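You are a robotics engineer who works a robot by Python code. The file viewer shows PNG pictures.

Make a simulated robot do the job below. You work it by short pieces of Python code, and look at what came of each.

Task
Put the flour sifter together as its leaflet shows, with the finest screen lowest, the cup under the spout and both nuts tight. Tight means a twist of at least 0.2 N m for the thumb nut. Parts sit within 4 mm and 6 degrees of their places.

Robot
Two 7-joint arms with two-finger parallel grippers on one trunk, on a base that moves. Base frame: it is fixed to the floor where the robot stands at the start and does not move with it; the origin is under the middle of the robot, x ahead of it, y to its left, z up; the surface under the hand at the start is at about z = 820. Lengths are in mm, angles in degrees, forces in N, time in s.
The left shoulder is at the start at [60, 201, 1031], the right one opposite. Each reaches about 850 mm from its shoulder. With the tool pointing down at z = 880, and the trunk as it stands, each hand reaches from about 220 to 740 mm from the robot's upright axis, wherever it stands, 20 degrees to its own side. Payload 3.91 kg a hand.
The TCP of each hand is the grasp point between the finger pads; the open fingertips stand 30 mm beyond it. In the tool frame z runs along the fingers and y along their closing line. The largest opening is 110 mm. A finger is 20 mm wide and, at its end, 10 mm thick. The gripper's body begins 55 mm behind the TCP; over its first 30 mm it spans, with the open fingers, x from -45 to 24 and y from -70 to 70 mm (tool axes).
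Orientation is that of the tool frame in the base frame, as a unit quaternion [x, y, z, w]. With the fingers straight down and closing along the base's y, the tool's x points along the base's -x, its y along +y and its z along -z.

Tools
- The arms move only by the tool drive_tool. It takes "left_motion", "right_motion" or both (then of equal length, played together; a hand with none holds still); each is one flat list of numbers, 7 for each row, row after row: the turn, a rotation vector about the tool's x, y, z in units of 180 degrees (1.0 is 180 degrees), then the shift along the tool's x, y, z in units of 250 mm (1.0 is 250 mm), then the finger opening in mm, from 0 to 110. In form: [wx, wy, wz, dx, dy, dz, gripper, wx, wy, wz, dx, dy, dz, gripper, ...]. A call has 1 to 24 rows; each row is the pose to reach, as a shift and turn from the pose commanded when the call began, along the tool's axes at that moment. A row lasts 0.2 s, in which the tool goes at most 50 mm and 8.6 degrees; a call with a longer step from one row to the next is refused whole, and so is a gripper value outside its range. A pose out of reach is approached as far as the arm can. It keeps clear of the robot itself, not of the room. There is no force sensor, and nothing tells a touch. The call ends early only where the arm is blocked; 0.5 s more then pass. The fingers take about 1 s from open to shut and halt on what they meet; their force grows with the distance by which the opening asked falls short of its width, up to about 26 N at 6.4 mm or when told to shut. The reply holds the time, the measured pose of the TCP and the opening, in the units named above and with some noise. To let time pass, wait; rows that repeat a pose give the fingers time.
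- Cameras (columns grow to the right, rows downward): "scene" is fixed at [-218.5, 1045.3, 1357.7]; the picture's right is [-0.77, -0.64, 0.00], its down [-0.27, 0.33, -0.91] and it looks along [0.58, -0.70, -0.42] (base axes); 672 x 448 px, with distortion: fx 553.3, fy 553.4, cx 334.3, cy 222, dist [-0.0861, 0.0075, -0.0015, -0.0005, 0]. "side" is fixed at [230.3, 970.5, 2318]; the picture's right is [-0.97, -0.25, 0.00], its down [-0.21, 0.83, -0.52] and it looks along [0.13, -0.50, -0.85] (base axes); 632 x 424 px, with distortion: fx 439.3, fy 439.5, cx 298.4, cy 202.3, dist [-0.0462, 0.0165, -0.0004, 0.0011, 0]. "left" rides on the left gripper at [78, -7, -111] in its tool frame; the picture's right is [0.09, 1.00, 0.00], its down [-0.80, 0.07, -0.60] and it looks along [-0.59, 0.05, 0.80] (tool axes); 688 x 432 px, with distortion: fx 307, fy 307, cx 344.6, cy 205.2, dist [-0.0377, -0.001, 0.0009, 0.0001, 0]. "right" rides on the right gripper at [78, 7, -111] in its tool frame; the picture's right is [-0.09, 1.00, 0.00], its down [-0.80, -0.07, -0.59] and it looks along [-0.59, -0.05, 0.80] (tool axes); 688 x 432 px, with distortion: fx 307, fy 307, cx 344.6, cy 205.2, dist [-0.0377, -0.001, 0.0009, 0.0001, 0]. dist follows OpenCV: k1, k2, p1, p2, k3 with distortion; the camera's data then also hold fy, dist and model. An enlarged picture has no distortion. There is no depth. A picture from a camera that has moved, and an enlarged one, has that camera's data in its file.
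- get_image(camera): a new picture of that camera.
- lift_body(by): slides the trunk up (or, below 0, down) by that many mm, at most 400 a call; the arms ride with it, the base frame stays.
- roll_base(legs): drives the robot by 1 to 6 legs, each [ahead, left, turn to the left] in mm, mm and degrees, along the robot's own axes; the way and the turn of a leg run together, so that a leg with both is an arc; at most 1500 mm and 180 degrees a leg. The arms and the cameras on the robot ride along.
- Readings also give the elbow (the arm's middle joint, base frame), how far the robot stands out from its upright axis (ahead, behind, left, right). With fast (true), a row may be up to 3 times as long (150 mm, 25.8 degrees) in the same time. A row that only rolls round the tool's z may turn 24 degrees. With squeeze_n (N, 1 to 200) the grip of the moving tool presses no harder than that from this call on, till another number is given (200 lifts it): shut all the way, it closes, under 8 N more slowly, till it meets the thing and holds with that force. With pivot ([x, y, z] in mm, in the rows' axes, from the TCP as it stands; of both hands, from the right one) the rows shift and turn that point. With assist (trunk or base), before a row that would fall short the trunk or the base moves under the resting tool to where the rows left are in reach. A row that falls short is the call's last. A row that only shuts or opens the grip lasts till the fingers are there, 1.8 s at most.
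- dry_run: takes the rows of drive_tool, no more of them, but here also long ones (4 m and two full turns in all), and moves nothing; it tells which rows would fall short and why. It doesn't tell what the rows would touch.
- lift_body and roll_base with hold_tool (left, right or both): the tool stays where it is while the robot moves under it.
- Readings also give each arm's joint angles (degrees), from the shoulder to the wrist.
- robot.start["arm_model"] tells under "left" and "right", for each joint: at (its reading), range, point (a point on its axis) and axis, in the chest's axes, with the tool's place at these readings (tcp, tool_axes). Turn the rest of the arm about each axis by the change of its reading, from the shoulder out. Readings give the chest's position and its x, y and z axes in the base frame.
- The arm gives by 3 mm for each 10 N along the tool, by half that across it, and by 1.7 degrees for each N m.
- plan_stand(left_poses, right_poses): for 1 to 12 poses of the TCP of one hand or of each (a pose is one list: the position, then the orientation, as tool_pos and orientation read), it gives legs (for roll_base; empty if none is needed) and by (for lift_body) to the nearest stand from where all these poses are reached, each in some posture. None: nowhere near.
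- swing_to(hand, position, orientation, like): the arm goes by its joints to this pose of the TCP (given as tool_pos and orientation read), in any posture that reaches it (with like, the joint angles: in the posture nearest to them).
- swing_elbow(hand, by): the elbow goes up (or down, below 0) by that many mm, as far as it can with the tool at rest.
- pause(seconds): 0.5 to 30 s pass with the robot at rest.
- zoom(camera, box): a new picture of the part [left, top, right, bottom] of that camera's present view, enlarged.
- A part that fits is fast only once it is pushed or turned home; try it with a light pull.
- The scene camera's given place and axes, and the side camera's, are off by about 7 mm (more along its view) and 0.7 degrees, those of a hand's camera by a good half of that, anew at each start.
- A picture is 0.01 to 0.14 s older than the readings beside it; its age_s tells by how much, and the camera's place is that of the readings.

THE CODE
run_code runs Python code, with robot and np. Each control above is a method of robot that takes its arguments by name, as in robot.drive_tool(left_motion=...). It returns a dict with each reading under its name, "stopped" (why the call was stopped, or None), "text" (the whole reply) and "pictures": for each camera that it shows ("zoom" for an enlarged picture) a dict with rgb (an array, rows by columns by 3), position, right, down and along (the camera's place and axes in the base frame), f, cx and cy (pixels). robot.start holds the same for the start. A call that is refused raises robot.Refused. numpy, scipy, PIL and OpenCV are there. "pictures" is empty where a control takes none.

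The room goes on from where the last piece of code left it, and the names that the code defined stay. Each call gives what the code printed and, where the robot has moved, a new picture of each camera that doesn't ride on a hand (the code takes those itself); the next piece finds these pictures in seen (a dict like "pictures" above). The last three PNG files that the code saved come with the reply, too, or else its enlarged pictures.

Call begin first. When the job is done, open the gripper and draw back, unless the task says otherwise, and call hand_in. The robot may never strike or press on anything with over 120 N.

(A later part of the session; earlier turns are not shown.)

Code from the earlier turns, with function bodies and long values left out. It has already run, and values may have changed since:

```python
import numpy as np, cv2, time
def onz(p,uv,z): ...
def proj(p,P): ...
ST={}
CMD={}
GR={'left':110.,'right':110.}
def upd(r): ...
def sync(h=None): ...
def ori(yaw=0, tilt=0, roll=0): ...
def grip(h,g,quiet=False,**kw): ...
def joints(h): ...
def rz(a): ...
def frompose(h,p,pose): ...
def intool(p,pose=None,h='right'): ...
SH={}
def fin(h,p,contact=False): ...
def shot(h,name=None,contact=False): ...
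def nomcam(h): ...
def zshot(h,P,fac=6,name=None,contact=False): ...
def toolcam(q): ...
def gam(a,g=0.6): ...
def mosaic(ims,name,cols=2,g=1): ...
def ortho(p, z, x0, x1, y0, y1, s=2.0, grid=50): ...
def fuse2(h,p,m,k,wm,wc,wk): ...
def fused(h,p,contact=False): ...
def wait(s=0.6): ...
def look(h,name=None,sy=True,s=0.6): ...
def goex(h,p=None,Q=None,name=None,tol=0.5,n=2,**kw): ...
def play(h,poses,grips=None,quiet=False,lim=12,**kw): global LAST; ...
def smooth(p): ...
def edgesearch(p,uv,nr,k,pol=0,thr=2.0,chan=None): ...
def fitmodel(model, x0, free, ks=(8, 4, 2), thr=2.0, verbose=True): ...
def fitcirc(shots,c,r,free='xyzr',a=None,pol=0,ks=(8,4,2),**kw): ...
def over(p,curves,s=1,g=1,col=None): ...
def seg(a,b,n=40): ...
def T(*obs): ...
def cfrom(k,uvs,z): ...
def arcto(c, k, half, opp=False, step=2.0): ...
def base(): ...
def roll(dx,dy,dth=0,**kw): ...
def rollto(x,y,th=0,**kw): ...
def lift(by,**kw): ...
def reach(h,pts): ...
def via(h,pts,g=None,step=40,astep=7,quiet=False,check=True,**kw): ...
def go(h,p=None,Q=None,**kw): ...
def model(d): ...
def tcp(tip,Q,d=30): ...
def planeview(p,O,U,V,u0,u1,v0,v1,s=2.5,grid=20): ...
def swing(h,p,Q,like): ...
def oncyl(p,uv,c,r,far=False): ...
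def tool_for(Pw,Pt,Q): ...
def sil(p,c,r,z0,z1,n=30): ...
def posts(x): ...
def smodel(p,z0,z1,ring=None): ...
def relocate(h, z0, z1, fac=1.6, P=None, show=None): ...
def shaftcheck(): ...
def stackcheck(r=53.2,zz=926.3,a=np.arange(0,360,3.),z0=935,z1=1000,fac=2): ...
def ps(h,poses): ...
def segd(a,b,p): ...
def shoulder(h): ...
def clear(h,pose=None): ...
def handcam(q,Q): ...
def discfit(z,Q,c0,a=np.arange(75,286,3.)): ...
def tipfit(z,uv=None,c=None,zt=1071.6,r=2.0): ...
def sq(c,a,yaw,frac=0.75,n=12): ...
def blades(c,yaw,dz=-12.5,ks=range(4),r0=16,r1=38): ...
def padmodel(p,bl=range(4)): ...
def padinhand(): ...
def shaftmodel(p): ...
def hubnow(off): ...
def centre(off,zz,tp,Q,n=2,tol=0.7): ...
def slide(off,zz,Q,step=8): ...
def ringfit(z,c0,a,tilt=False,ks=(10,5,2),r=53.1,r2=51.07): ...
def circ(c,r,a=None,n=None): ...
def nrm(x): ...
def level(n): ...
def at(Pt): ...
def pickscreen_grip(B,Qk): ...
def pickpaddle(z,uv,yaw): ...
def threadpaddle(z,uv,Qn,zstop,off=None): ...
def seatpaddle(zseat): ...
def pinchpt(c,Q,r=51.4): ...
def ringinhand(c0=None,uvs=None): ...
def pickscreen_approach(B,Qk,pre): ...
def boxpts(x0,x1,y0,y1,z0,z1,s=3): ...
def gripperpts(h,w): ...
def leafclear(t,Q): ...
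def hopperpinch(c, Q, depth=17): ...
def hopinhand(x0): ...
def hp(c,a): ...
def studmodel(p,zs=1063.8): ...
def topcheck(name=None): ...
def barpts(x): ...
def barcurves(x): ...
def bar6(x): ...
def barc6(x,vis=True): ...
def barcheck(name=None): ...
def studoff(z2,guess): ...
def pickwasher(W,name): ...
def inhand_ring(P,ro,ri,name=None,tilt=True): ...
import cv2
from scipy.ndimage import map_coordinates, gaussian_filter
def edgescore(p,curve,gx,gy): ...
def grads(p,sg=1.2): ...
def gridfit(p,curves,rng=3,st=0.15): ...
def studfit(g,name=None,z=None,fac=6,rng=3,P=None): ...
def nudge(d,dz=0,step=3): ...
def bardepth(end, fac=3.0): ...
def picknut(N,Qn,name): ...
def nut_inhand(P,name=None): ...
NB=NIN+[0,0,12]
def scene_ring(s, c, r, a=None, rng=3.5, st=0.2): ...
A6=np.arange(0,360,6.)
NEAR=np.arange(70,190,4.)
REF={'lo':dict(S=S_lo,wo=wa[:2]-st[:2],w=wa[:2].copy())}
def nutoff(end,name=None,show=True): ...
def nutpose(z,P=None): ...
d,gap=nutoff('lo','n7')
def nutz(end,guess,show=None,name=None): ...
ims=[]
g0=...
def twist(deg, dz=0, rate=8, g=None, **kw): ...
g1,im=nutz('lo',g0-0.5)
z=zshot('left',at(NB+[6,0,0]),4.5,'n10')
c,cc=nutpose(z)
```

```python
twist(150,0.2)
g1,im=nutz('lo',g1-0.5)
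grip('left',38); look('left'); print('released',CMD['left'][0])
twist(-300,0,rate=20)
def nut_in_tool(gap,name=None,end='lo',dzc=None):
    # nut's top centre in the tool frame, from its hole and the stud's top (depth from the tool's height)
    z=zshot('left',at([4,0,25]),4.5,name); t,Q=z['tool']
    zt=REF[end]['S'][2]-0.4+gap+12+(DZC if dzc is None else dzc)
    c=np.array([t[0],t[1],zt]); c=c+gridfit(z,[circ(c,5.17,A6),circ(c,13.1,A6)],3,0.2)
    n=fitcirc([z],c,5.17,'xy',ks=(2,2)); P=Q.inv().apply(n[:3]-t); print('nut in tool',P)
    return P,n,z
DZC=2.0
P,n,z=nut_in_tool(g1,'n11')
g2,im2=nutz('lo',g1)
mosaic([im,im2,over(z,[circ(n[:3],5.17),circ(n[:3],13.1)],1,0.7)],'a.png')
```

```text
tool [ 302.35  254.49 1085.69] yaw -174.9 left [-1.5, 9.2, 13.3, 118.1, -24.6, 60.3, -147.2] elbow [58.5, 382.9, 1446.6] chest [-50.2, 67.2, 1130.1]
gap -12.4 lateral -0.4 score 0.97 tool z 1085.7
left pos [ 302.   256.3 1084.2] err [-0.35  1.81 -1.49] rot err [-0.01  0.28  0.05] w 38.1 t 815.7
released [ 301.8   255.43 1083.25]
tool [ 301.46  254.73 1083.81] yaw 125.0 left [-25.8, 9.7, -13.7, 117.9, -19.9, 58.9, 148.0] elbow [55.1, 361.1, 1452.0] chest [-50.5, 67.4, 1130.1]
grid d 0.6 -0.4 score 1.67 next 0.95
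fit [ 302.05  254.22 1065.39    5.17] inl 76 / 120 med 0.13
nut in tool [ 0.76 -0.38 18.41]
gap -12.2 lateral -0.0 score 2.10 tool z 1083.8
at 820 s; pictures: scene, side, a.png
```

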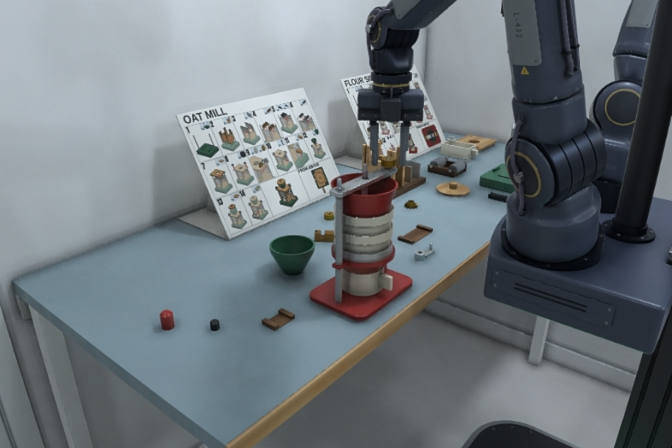

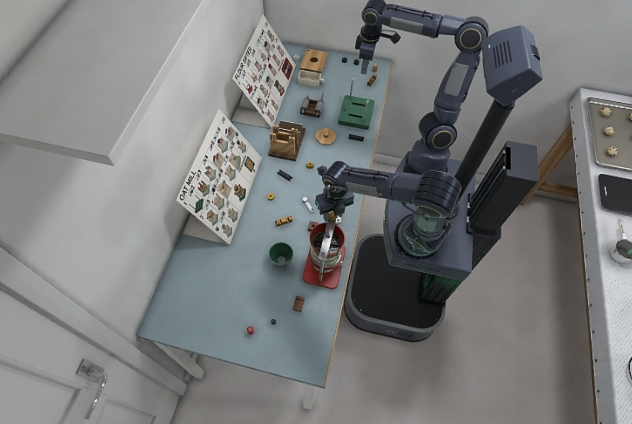

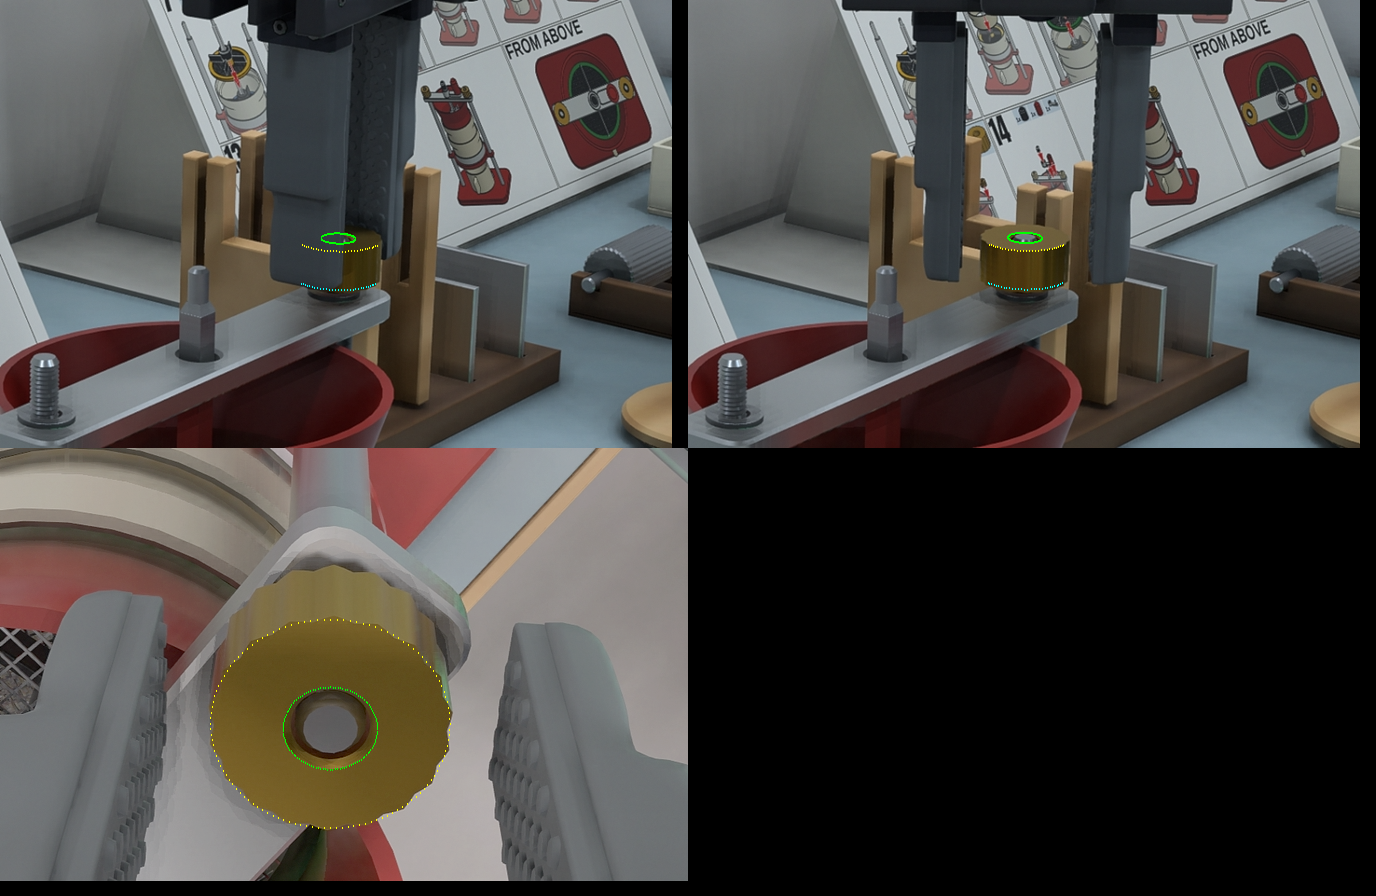

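```python
def stand_check(s=None):
    # lateral shift (mm) of the shaft tip and the far stud in the scene picture, against their first places
    s=zshot('scene',[302,323,1055],5) if s is None else s
    out=[]
    for P,r in STREF:
        c=scene_ring_q(s,P,r); out.append(((c-P)@[0.77,0.64,0],c[2]-P[2]))
    return np.round(out,1).tolist()
def scene_ring_q(s,c,r,rng=2.5):
    u=np.array([0.77,0.64,0.]); gx,gy=grads(s,1.0); best=(-1,)
    for du in np.arange(-rng,rng+.01,0.15):
        for dz in np.arange(-1.2,1.21,0.2):
            sc=edgescore(s,circ(np.array(c)+u*du+[0,0,dz],r,A6),gx,gy).mean()
            if sc>best[0]: best=(sc,du,dz)
    return np.array(c)+u*best[1]+[0,0,best[2]]
def plate_shift(name=None):
    # shift of the base plate's two near corners in the scene picture against the picture 'stand0' (pixels at 3x, about 2 px per mm)
    s=zshot('scene',[302,323,900],3,name); a=SH['stand0']['rgb'].astype(np.float32); b=s['rgb'].astype(np.float32); out=[]
    for P in PLC:
        u,v=np.array(proj(s,np.array([P],float)))[0,:2].astype(int); k=22
        v=min(v,a.shape[0]-k-9)
        tpl=a[v-k:v+k,u-k:u+k]; win=b[v-k-8:v+k+8,u-k-8:u+k+8]
        R=cv2.matchTemplate(win,tpl,cv2.TM_CCOEFF_NORMED); j,i=np.unravel_index(R.argmax(),R.shape)
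        sub=lambda m,c,p:0.5*(m-p)/(m-2*c+p)
        du=i-8+(sub(R[j,i-1],R[j,i],R[j,i+1]) if 0<i<16 else 0); dv=j-8+(sub(R[j-1,i],R[j,i],R[j+1,i]) if 0<j<16 else 0)
        out.append((round(float(du),1),round(float(dv),1),round(float(R.max()),2)))
    return out
PLC=[[362,420,828],[240,420,828],[240,228,828]]
mosaic([over(SH['stand0'],[circ(P,3) for P in PLC],1)],'b.png',cols=1)
print(plate_shift())
def stroke(end,gap,deg=300,sq=15,dz=0.9):
    P,n,z=nut_in_tool(gap,end=end)
    t,Q=CMD['left']; d=Q.apply([P[0],P[1],0])[:2]; zerr=np.clip(P[2]-19.2,-1,1)
    if np.linalg.norm(d)>0.6 or abs(zerr)>0.9: 
        go('left',t+[0.8*d[0],0.8*d[1],-zerr],ori(YAW0,0),step=2,quiet=True); look('left')
    grip('left',0,squeeze_n=sq,quiet=True); w=ST['left_width']
    twist(deg,dz*deg/300)
    print('width',w,ST['left_width'],'plate',plate_shift())
    grip('left',38,quiet=True); twist(-deg,0,rate=20)
    return nutz(end,gap-deg/300)
YAW0=125
g=-12.3; ims=[]
for i in range(3):
    g1,im=stroke('lo',g); ims.append(im)
    if g-g1<0.6 or g1<-15.3: g=g1; break
    g=g1
mosaic(ims,'a.png')
```

```text
[(0.0, 0.1, 1.0), (0.0, 0.0, 1.0), (-0.0, 0.0, 1.0)]
grid d 0.6 -0.4 score 1.63 next 0.91
fit [ 302.09  254.16 1065.5     5.17] inl 78 / 120 med 0.14
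nut in tool [ 0.83 -0.38 18.3 ]
tool [ 302.26  254.09 1083.05] yaw -175.0 left [-0.7, 9.5, 14.3, 118.3, -25.2, 60.0, -146.6] elbow [61.2, 382.8, 1443.8] chest [-50.3, 67.5, 1130.1]
width 26.1 26.2 plate [(0.0, 0.1, 1.0), (-0.0, 0.0, 1.0), (-0.0, 0.0, 1.0)]
tool [ 301.5   252.54 1082.87] yaw 124.9 left [-25.3, 9.5, -12.5, 118.5, -21.2, 58.2, 149.2] elbow [56.7, 364.8, 1451.8] chest [-50.5, 67.4, 1130.1]
gap -13.2 lateral -0.0 score 1.85 tool z 1082.9
grid d 0.8 0.2 score 1.77 next 1.16
fit [ 302.21  252.71 1064.6     5.17] inl 107 / 120 med 0.20
nut in tool [ 0.26 -0.48 18.27]
tool [ 302.19  254.02 1083.08] yaw -175.1 left [1.1, 9.9, 15.9, 117.9, -25.1, 60.5, -146.9] elbow [64.0, 386.4, 1442.2] chest [-50.6, 67.3, 1130.1]
width 26.0 25.8 plate [(0.0, 0.1, 1.0), (0.0, 0.0, 1.0), (-0.0, 0.0, 1.0)]
tool [ 301.63  254.18 1082.72] yaw 125.0 left [-24.1, 9.6, -11.8, 118.0, -20.4, 58.6, 148.5] elbow [55.0, 366.1, 1449.7] chest [-50.5, 67.4, 1130.1]
gap -14.4 lateral 0.2 score 1.77 tool z 1082.7
grid d 0.2 -0.8 score 1.84 next 1.23
fit [ 301.74  253.42 1063.4     5.17] inl 117 / 120 med 0.32
nut in tool [ 0.62  0.3  19.32]
tool [ 302.85  252.91 1080.93] yaw -175.1 left [1.8, 10.4, 17.1, 117.9, -26.0, 60.5, -145.9] elbow [64.6, 386.8, 1444.0] chest [-51.5, 66.8, 1128.5]
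width 25.9 25.9 plate [(0.0, 0.0, 1.0), (0.0, 0.0, 1.0), (-0.0, 0.0, 1.0)]
tool [ 302.92  252.89 1082.73] yaw 124.9 left [-27.6, 10.1, -15.6, 117.9, -19.6, 58.2, 147.6] elbow [56.7, 358.4, 1450.7] chest [-50.3, 66.6, 1129.0]
gap -15.4 lateral -0.0 score 1.60 tool z 1082.7
at 871 s; pictures: scene, side, b.png, a.png
```

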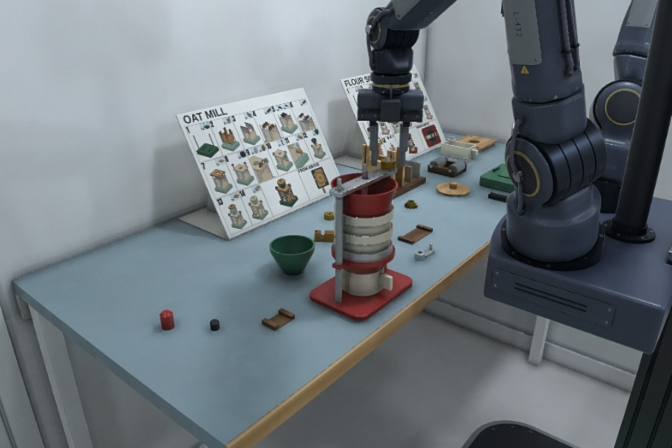

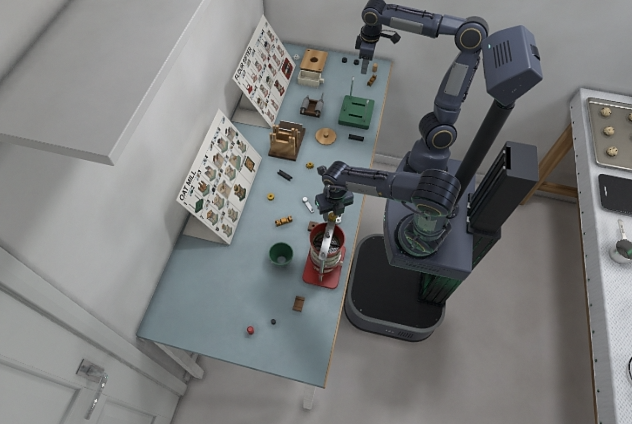

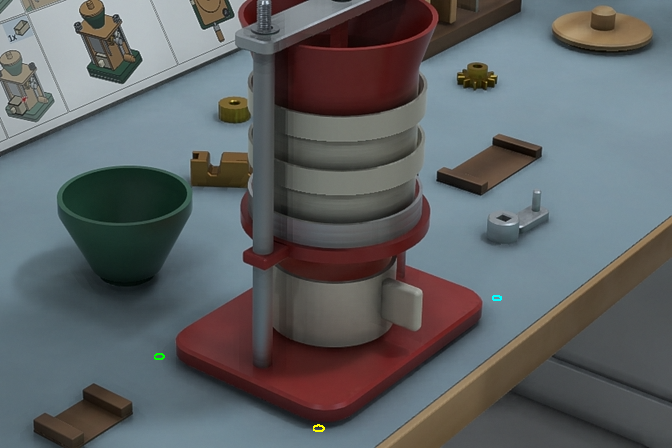

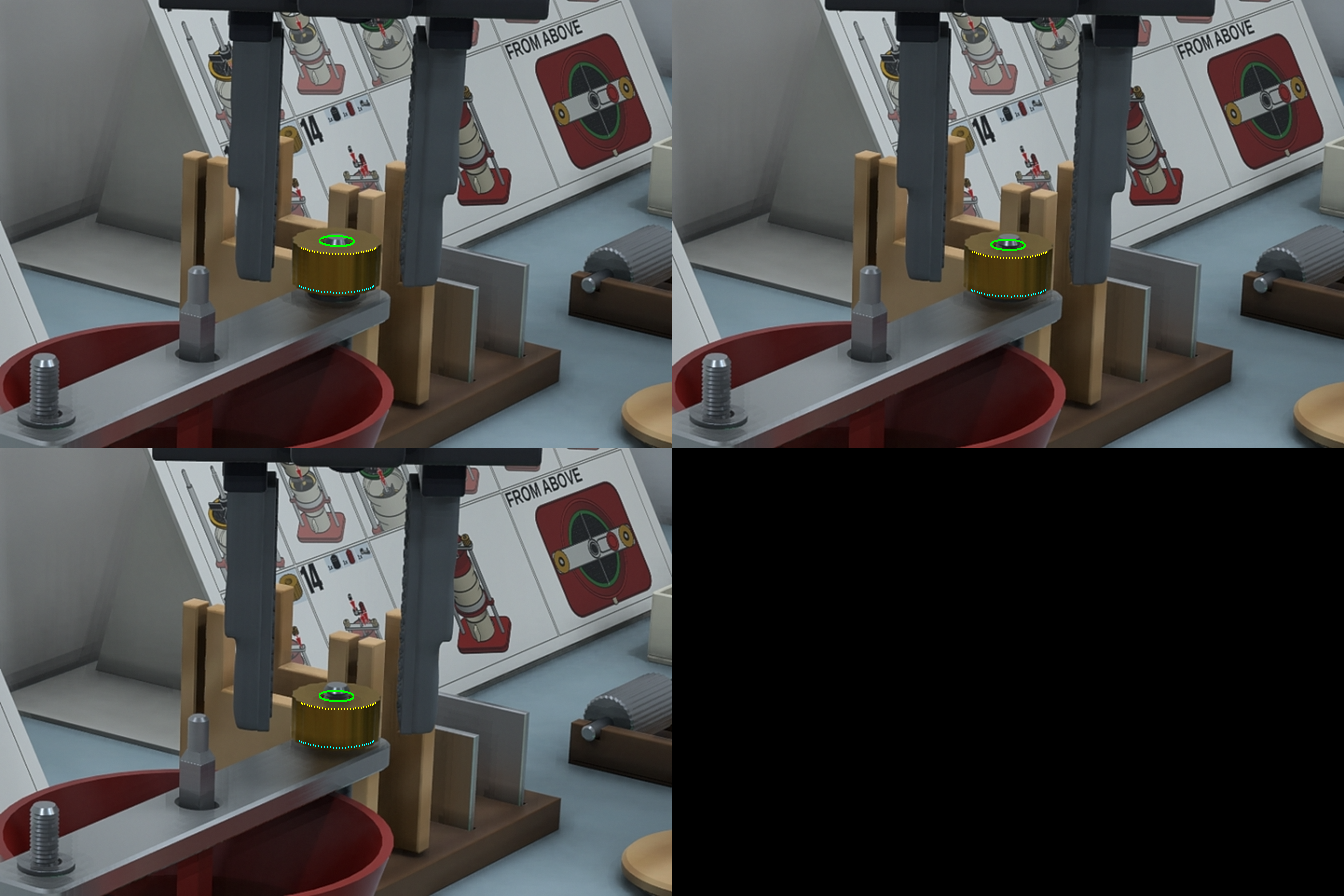

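```python
s0=SH['stand0']; PLC=[onz(s0,uv,828) for uv in [(190,352),(325,405),(470,305)]]
def flute(z,P,N=20,show=False):
    t,Q=z['tool']; g=z['rgb'].astype(float); key=gaussian_filter(g[...,0]-g[...,2],0.7)+0.5*gaussian_filter(g.mean(2),0.7)
    a=np.r_[np.arange(-54,54,0.5)]; 
    # lower rim of the nut, on the camera's side, against the bar behind it
    out=[]
    for zz,aa in ((12,a),(0,a+180)):
        v=0
        for r in np.arange(12.5,13.7,0.15):
            Pt=np.c_[P[0]+r*np.cos(np.radians(aa)),P[1]+r*np.sin(np.radians(aa)),np.full(len(aa),P[2]+zz)]
            uv=np.array(proj(z,t+Q.apply(Pt)))[:,:2]; v=v+map_coordinates(gaussian_filter(g[...,0]-g[...,2],0.7),[uv[:,1],uv[:,0]],order=1)
        v=v-np.polyval(np.polyfit(aa-aa.mean(),v,3),aa-aa.mean())
        c=(v*np.hanning(len(v))*np.exp(1j*np.radians(aa)*N)).sum(); out.append((round(np.degrees(np.angle(c))/N,1),round(abs(c)/len(v),1)))
    return out
P,n,z=nut_in_tool(g,'n12')
for N in (16,18,20,22,24): print(N,flute(z,P,N))
t,Q=CMD['left']; d=Q.apply([P[0],P[1],0])[:2]
if np.linalg.norm(d)>0.6: go('left',t+[0.8*d[0],0.8*d[1],0],ori(YAW0,0),step=2,quiet=True); look('left')
grip('left',0,squeeze_n=15)
P,n,z=nut_in_tool(g); print('flute',flute(z,P)); ims=[over(z,[],1,0.7)]
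for i in range(3):
    twist(45,0.15); z=zshot('left',at([4,0,25]),4.5); print('flute',flute(z,P),'w',ST['left_width'],'plate',plate_shift()); ims.append(over(z,[],1,0.7))
mosaic(ims,'a.png')
```

```text
grid d -0.8 0.6 score 1.85 next 1.25
fit [ 302.02  253.47 1062.4     5.17] inl 91 / 120 med 0.09
nut in tool [-1.02  0.34 20.33]
16 [(np.float64(3.1), np.float64(9.4)), (np.float64(2.9), np.float64(22.5))]
18 [(np.float64(3.1), np.float64(17.4)), (np.float64(2.9), np.float64(23.9))]
20 [(np.float64(2.8), np.float64(18.2)), (np.float64(3.1), np.float64(15.0))]
22 [(np.float64(2.6), np.float64(11.2)), (np.float64(5.1), np.float64(5.0))]
24 [(np.float64(2.4), np.float64(3.1)), (np.float64(7.4), np.float64(6.0))]
left pos [ 302.5  254.4 1082.8] err [2.01 0.21 0.89] rot err [0.14 0.31 0.24] w 25.5 t 874.0
grid d 0.2 -0.2 score 1.71 next 1.13
fit [ 301.99  253.26 1062.4     5.17] inl 98 / 120 med 0.22
nut in tool [ 0.34 -0.07 20.06]
flute [(np.float64(3.7), np.float64(18.1)), (np.float64(4.0), np.float64(12.8))]
tool [ 301.13  253.75 1082.94] yaw 80.2 left [-23.7, 9.8, -10.9, 118.2, -21.2, 58.6, 104.5] elbow [60.3, 362.9, 1449.6] chest [-50.2, 66.7, 1129.0]
flute [(np.float64(3.5), np.float64(19.7)), (np.float64(4.0), np.float64(29.8))] w 25.4 plate [(-0.0, -0.0, 1.0), (-0.0, -0.0, 1.0), (-0.0, 0.0, 1.0)]
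tool [ 301.43  253.58 1082.4 ] yaw 35.0 left [-19.5, 9.6, -6.4, 118.4, -22.0, 58.6, 60.1] elbow [59.6, 366.0, 1449.7] chest [-50.3, 66.1, 1129.0]
flute [(np.float64(3.7), np.float64(12.3)), (np.float64(4.9), np.float64(38.2))] w 25.4 plate [(-0.0, -0.0, 1.0), (-0.0, -0.0, 1.0), (0.0, -0.0, 1.0)]
tool [ 300.64  254.25 1081.84] yaw -9.6 left [-15.5, 9.5, -2.1, 118.4, -22.7, 58.8, 16.2] elbow [61.4, 369.0, 1449.9] chest [-50.5, 66.4, 1129.0]
flute [(np.float64(4.8), np.float64(17.6)), (np.float64(4.0), np.float64(52.7))] w 25.4 plate [(-0.0, -0.0, 1.0), (-0.0, -0.0, 1.0), (-0.0, -0.0, 1.0)]
at 880 s; pictures: scene, side, a.png
```

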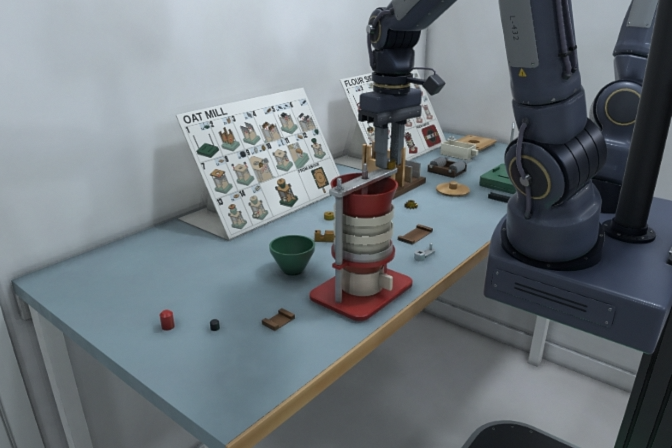

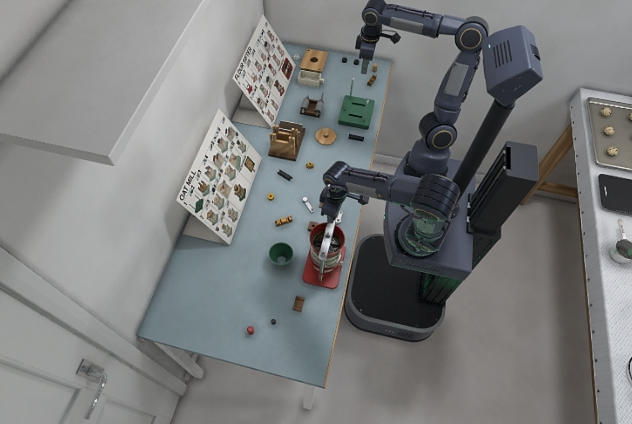

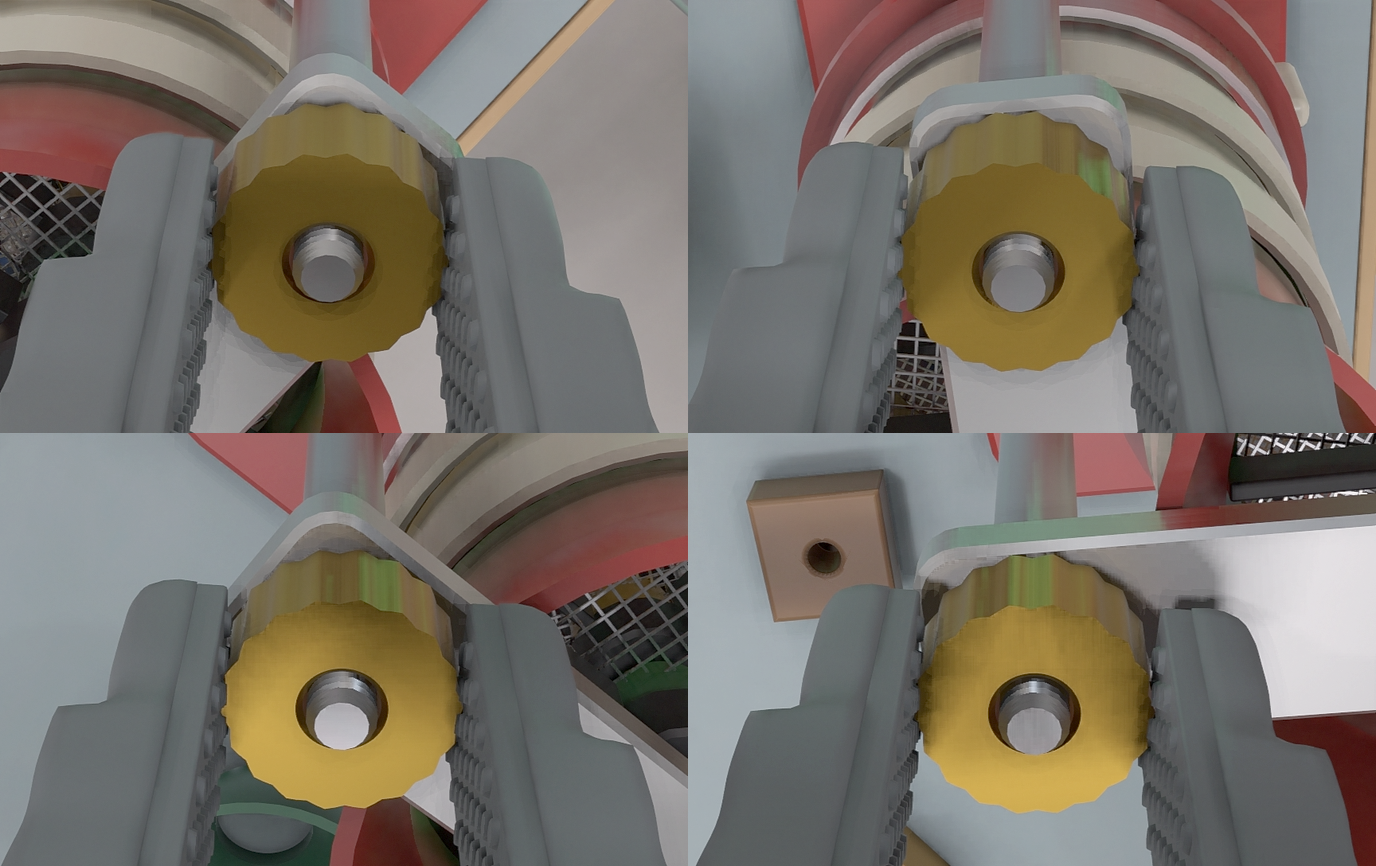

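```python
def fl(z,P): 
    o=flute(z,P,18); return [(float(a),float(b)) for a,b in o]
def creep(P,n,step=30,dz=0.1):
    z=zshot('left',at([4,0,25]),4.5); f0=fl(z,P); ims=[over(z,[],1,0.7)]; print('flute',f0)
    for i in range(n):
        if ST['left_joint angles'][6]-step<-160: print('wrist end'); break
        twist(step,dz); z=zshot('left',at([4,0,25]),4.5); f=fl(z,P); ps=plate_shift()
        print('flute',f,'w',ST['left_width'],'plate',ps); ims.append(over(z,[],1,0.7))
        df=[abs((a[0]-b[0]+10)%20-10) for a,b in zip(f,f0)]
        if min(df)>2.5 or max(abs(p[0])+abs(p[1]) for p in ps)>1.5: print('SLIP or MOVE'); break
    mosaic(ims[:1]+ims[1:][-3:],'a.png')
creep(P,5)
```

```text
flute [(5.2, 17.0), (4.4, 64.0)]
tool [ 301.08  254.56 1081.98] yaw -39.6 left [-12.9, 9.4, 0.8, 118.4, -23.2, 58.9, -13.3] elbow [58.2, 371.8, 1447.1] chest [-50.3, 66.7, 1129.0]
flute [(4.0, 10.2), (3.7, 67.6)] w 25.5 plate [(-0.0, 0.0, 1.0), (-0.1, -0.0, 1.0), (-0.0, 0.0, 1.0)]
tool [ 301.54  254.53 1081.01] yaw -69.4 left [-10.2, 9.6, 3.6, 118.3, -23.5, 59.2, -42.9] elbow [58.4, 374.0, 1446.1] chest [-50.2, 66.7, 1129.0]
flute [(9.7, 11.6), (10.0, 51.2)] w 26.2 plate [(-0.0, 0.0, 1.0), (-0.1, -0.0, 1.0), (-0.0, 0.0, 1.0)]
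SLIP or MOVE
at 884 s; pictures: scene, side, a.png
```

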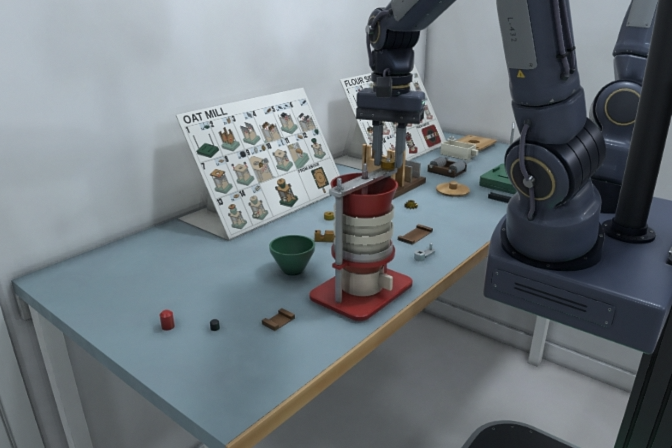

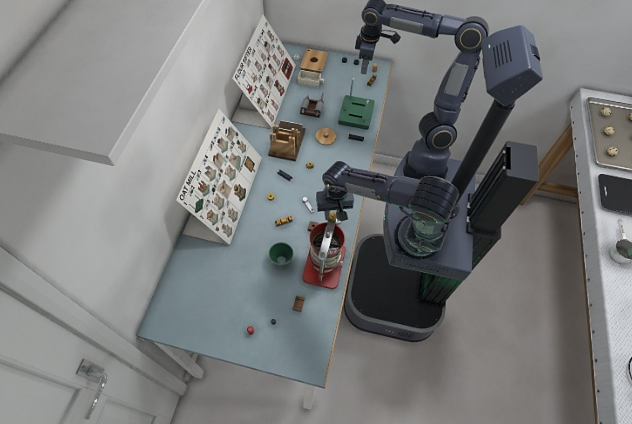

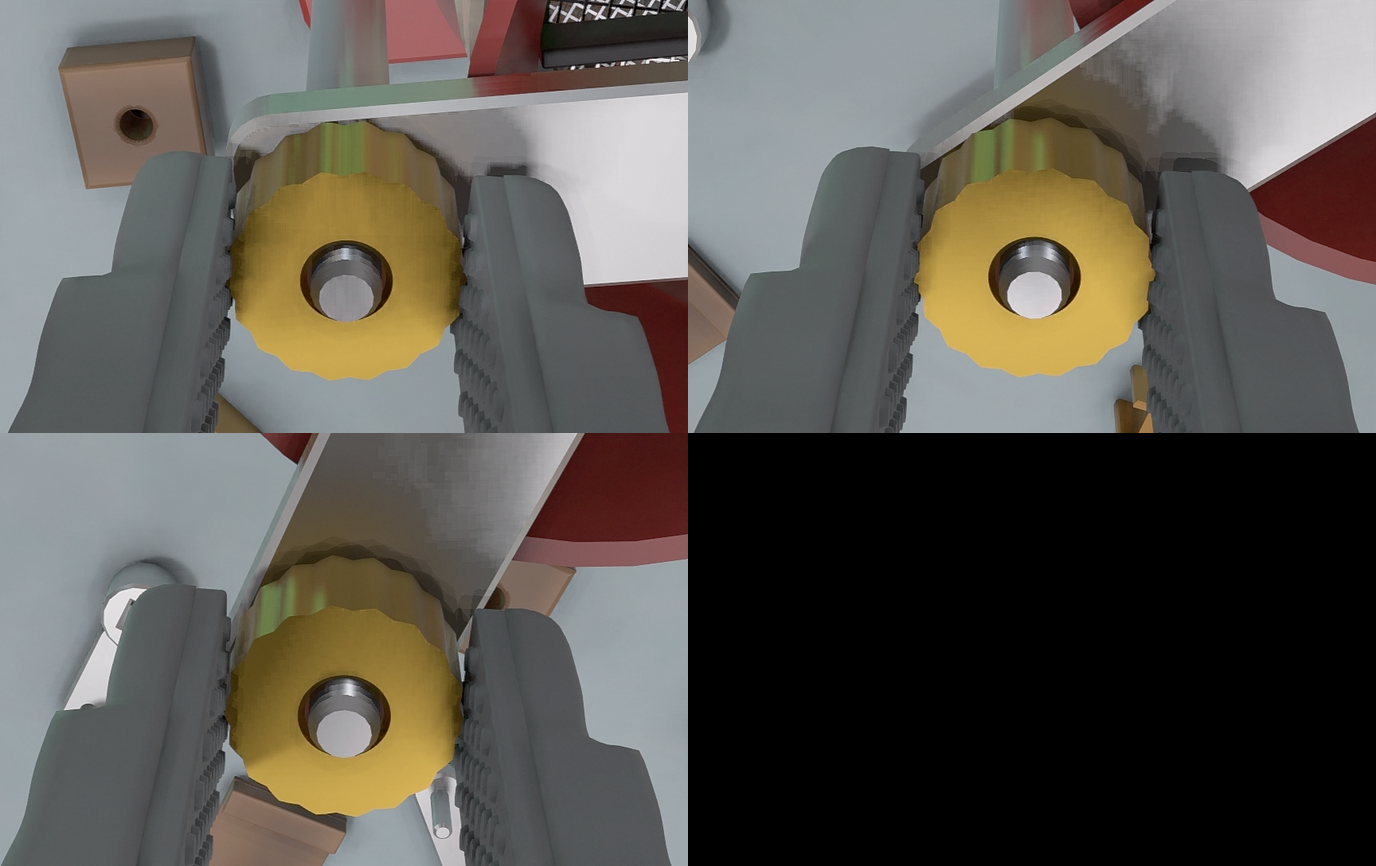

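```python
def tighten(P,n,step=6):
    z=zshot('left',at([4,0,25]),4.5); f0=fl(z,P); ims=[over(z,[],1,0.7)]; print('flute',f0); tot=0
    for i in range(n):
        if ST['left_joint angles'][6]-step<-162: print('wrist end'); break
        twist(step,0,rate=2); z=zshot('left',at([4,0,25]),4.5); f=fl(z,P); ps=plate_shift()
        slip=np.average([-((a[0]-b[0]+10+step/2)%20-10-step/2) for a,b in zip(f,f0)],weights=[a[1] for a in f]); f0=f; tot+=step-slip
        print('   slip %.1f nut turned in all %.1f'%(slip,tot),f,'w',ST['left_width'],'plate',[p[:2] for p in ps]); ims.append(over(z,[],1,0.7))
        if max(abs(p[0])+abs(p[1]) for p in ps)>1.5: print('STAND MOVED'); break
    mosaic(ims[:1]+ims[1:][-3:],'a.png')
grip('left',0,squeeze_n=200); wait(0.6)
tighten(P,7)
```

```text
left pos [ 302.5  253.4 1081.3] err [ 0.96 -1.13  0.29] rot err [-0.02  0.08 -0.36] w 25.9 t 884.7
flute [(9.4, 11.4), (9.8, 47.6)]
tool [ 301.92  254.21 1081.11] yaw -75.6 left [-9.8, 9.6, 4.2, 118.3, -23.7, 59.4, -48.8] elbow [60.8, 373.7, 1448.8] chest [-50.0, 66.8, 1129.0]
   slip 5.3 nut turned in all 0.7 [(4.3, 12.3), (4.4, 35.1)] w 26.1 plate [(-0.0, 0.0), (-0.0, -0.0), (0.0, 0.0)]
tool [ 301.75  254.22 1081.42] yaw -81.8 left [-9.3, 9.7, 4.8, 118.3, -23.9, 59.4, -54.7] elbow [61.3, 376.3, 1445.4] chest [-50.1, 66.7, 1129.0]
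   slip 6.2 nut turned in all 0.5 [(-1.8, 12.1), (-1.8, 44.1)] w 25.5 plate [(-0.0, 0.0), (-0.0, -0.0), (0.0, 0.0)]
tool [ 301.97  253.83 1081.33] yaw -87.8 left [-8.8, 9.8, 5.4, 118.2, -24.1, 59.5, -60.5] elbow [61.5, 374.9, 1446.4] chest [-50.3, 66.7, 1129.0]
   slip 4.6 nut turned in all 1.9 [(-6.4, 11.6), (-6.4, 41.1)] w 25.5 plate [(-0.0, -0.0), (-0.0, -0.0), (0.0, 0.0)]
tool [ 302.08  253.97 1081.1 ] yaw -93.6 left [-8.3, 9.7, 6.0, 118.3, -24.3, 59.6, -66.1] elbow [62.0, 377.5, 1444.7] chest [-50.0, 66.7, 1129.0]
   slip 0.8 nut turned in all 7.1 [(-7.3, 12.2), (-7.2, 42.7)] w 25.5 plate [(-0.0, -0.0), (-0.0, -0.0), (0.0, 0.0)]
tool [ 301.7   254.03 1081.69] yaw -99.5 left [-7.9, 9.9, 6.6, 118.2, -24.5, 59.7, -71.7] elbow [61.9, 376.7, 1445.7] chest [-50.5, 66.9, 1129.0]
   slip 0.8 nut turned in all 12.3 [(-8.4, 13.8), (-7.9, 53.2)] w 25.5 plate [(-0.0, -0.0), (-0.0, -0.0), (0.0, 0.0)]
tool [ 302.17  253.8  1081.44] yaw -105.7 left [-7.3, 9.7, 7.2, 118.4, -24.5, 59.5, -77.9] elbow [64.3, 376.1, 1445.5] chest [-50.1, 66.7, 1129.0]
   slip 0.7 nut turned in all 17.6 [(-9.0, 12.0), (-8.6, 59.5)] w 25.5 plate [(-0.0, 0.0), (-0.0, -0.0), (0.0, 0.0)]
tool [ 302.08  254.61 1081.19] yaw -111.4 left [-6.7, 9.8, 7.7, 118.2, -24.5, 59.6, -83.8] elbow [64.3, 376.1, 1445.5] chest [-50.4, 66.6, 1129.0]
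   slip 1.6 nut turned in all 22.0 [(9.5, 12.3), (9.8, 40.2)] w 25.5 plate [(-0.0, -0.0), (-0.0, -0.0), (0.0, -0.0)]
at 896 s; pictures: scene, side, a.png
```

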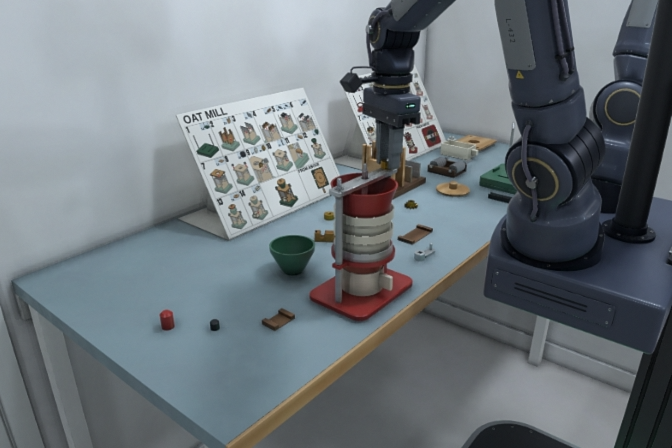

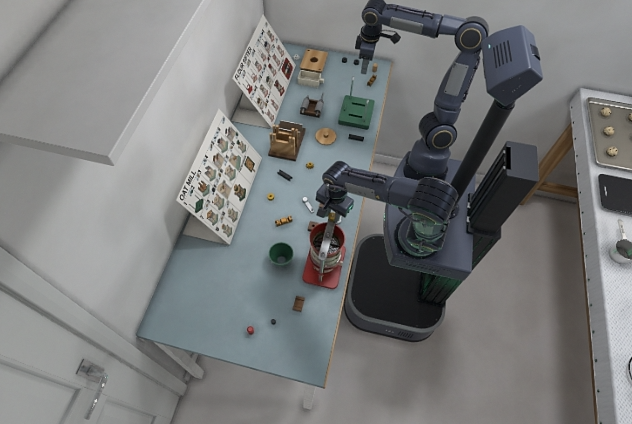

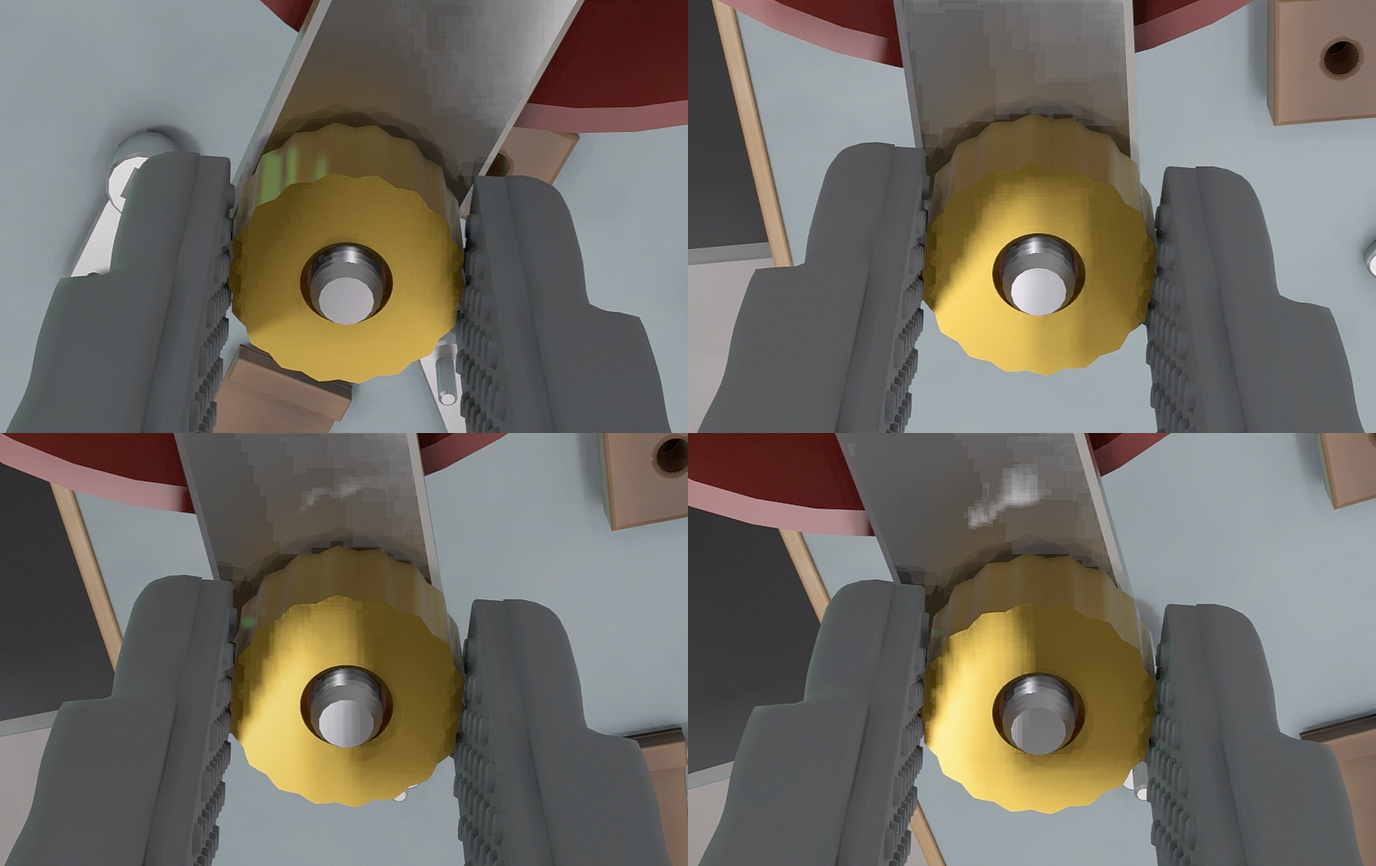

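```python
tighten(P,10,step=7)
```

```text
flute [(9.5, 12.9), (9.8, 42.3)]
tool [ 302.17  254.11 1081.44] yaw -118.6 left [-6.2, 9.9, 8.5, 118.1, -24.7, 59.9, -90.6] elbow [62.6, 377.9, 1445.4] chest [-50.4, 66.9, 1129.0]
   slip 5.6 nut turned in all 1.4 [(3.9, 12.5), (4.2, 64.8)] w 25.8 plate [(-0.0, -0.0), (-0.0, -0.0), (0.0, 0.0)]
tool [ 302.05  254.13 1081.51] yaw -125.5 left [-5.5, 9.9, 9.1, 118.1, -24.7, 59.9, -97.6] elbow [62.1, 376.8, 1446.5] chest [-50.4, 67.0, 1129.0]
   slip 6.6 nut turned in all 1.8 [(-2.4, 13.1), (-2.5, 54.5)] w 25.8 plate [(-0.0, -0.0), (-0.0, -0.0), (0.0, 0.0)]
tool [ 302.32  253.95 1081.1 ] yaw -132.8 left [-4.7, 9.9, 9.8, 118.0, -24.5, 60.0, -105.1] elbow [64.8, 377.6, 1447.0] chest [-50.3, 66.6, 1129.0]
   slip 7.0 nut turned in all 1.7 [(-9.6, 13.1), (-9.5, 42.4)] w 25.7 plate [(-0.0, -0.0), (-0.0, -0.0), (0.0, 0.0)]
tool [ 301.9   253.47 1081.87] yaw -139.6 left [-4.3, 9.9, 10.5, 118.3, -25.1, 59.9, -111.3] elbow [64.8, 377.6, 1447.0] chest [-50.3, 66.6, 1129.0]
   slip 6.1 nut turned in all 2.6 [(4.2, 12.8), (4.4, 58.6)] w 25.4 plate [(-0.0, -0.0), (-0.0, -0.0), (0.0, 0.0)]
tool [ 302.33  253.83 1081.4 ] yaw -146.3 left [-3.5, 10.0, 11.1, 118.1, -25.0, 60.0, -118.3] elbow [61.7, 377.2, 1443.9] chest [-50.5, 66.4, 1129.0]
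   slip 4.7 nut turned in all 4.9 [(-0.6, 16.6), (-0.3, 60.3)] w 25.8 plate [(-0.0, -0.0), (-0.1, -0.0), (0.0, 0.0)]
tool [ 302.49  253.68 1081.53] yaw -153.3 left [-2.9, 10.0, 11.8, 118.1, -25.1, 60.1, -125.2] elbow [63.3, 383.4, 1442.7] chest [-50.4, 66.5, 1129.0]
   slip 5.8 nut turned in all 6.1 [(-6.5, 17.6), (-6.1, 61.0)] w 26.2 plate [(-0.0, -0.0), (-0.0, -0.0), (0.0, 0.0)]
tool [ 302.23  253.66 1081.07] yaw -160.5 left [-2.1, 10.0, 12.5, 118.0, -25.0, 60.2, -132.5] elbow [63.9, 382.4, 1444.7] chest [-50.4, 66.5, 1129.0]
   slip 6.6 nut turned in all 6.5 [(7.0, 16.5), (7.3, 59.2)] w 26.1 plate [(-0.0, -0.0), (-0.1, -0.0), (0.0, 0.0)]
tool [ 302.68  253.51 1081.86] yaw -167.6 left [-1.7, 9.9, 13.3, 118.2, -25.4, 60.0, -139.1] elbow [65.1, 384.8, 1443.6] chest [-50.2, 66.7, 1129.0]
   slip 7.0 nut turned in all 6.5 [(0.1, 21.8), (0.3, 46.7)] w 25.7 plate [(-0.0, -0.0), (-0.1, -0.0), (0.0, 0.0)]
tool [ 302.65  253.23 1081.14] yaw -174.6 left [-1.0, 10.0, 14.0, 118.1, -25.5, 60.2, -145.8] elbow [65.6, 383.7, 1444.4] chest [-50.3, 66.6, 1129.0]
   slip 6.1 nut turned in all 7.5 [(-6.1, 19.8), (-5.7, 48.7)] w 25.9 plate [(-0.0, -0.0), (-0.1, -0.0), (0.0, 0.0)]
tool [ 302.52  253.68 1081.25] yaw 178.4 left [-0.3, 10.2, 14.6, 118.0, -25.5, 60.4, -152.9] elbow [64.1, 385.6, 1446.8] chest [-50.3, 66.5, 1129.0]
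   slip 5.6 nut turned in all 8.9 [(8.4, 21.6), (8.7, 49.2)] w 26.0 plate [(-0.0, -0.0), (-0.1, -0.0), (0.0, 0.0)]
at 912 s; pictures: scene, side, a.png
```

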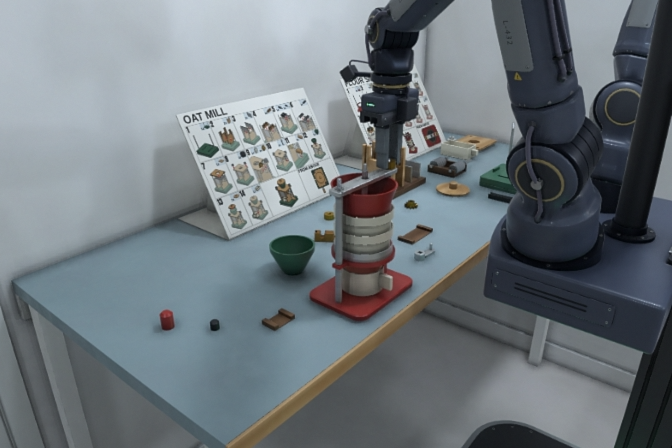

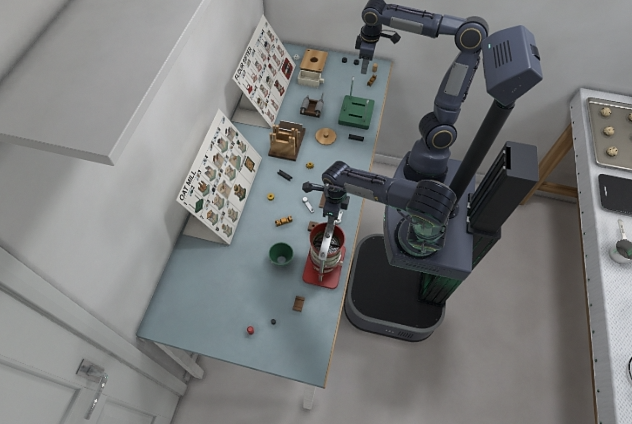

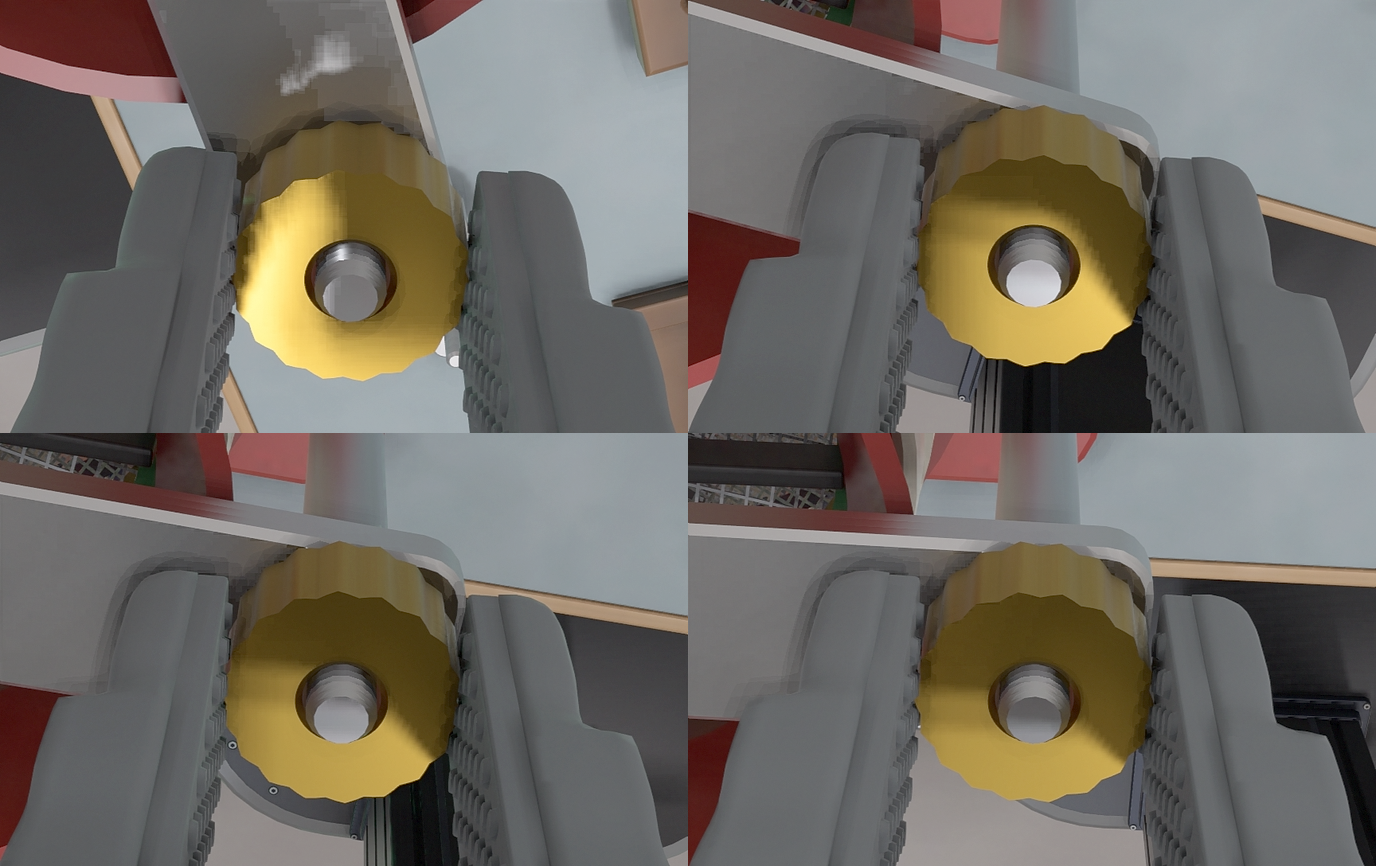

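```python
grip('left',40); look('left'); twist(-304,0,rate=20)
g,im=nutz('lo',-16.3)
t,Q=CMD['left']; go('left',t+[0,0,70],Q,step=15); look('left')
Qn=ori(20,0)
via('left',[([450,150,1150],ori(60,0)),([571+5,95,1100],Qn),([571+8,98,920],Qn)],g=44,step=35); look('left'); joints('left')
z=zshot('left',[571,95,832],4,'m1'); s=zshot('scene',[571,95,832],6,'m1s')
mosaic([im,over(z,[],1),over(s,[],1)],'a.png')
```

```text
left pos [ 303.2  255.2 1082.2] err [0.68 1.52 0.95] rot err [-0.12 -0.19 -0.17] w 39.7 t 913.0
tool [ 301.52  254.91 1082.08] yaw 121.9 left [-25.9, 10.0, -13.6, 118.1, -20.5, 58.5, 145.5] elbow [60.3, 359.6, 1451.1] chest [-50.3, 66.6, 1129.0]
gap -16.1 lateral 0.2 score 1.64 tool z 1082.1
left pos [ 301.5  253.4 1151.8] err [-0.02 -1.51 -0.28] rot err [-0.12 -0.05 -0.07] w 39.7 t 919.3
left pos [582.   99.5 922. ] err [3.  1.5 2. ] rot err [ 0.15 -0.21  0.04] w 43.8 t 924.5
left [-14.8, 73.6, 3.1, 46.9, -24.4, 66.9, 46.4] elbow [320.6, 228.2, 1249.4] chest [-50.0, 66.3, 1129.6]
at 925 s; pictures: scene, side, a.png
```

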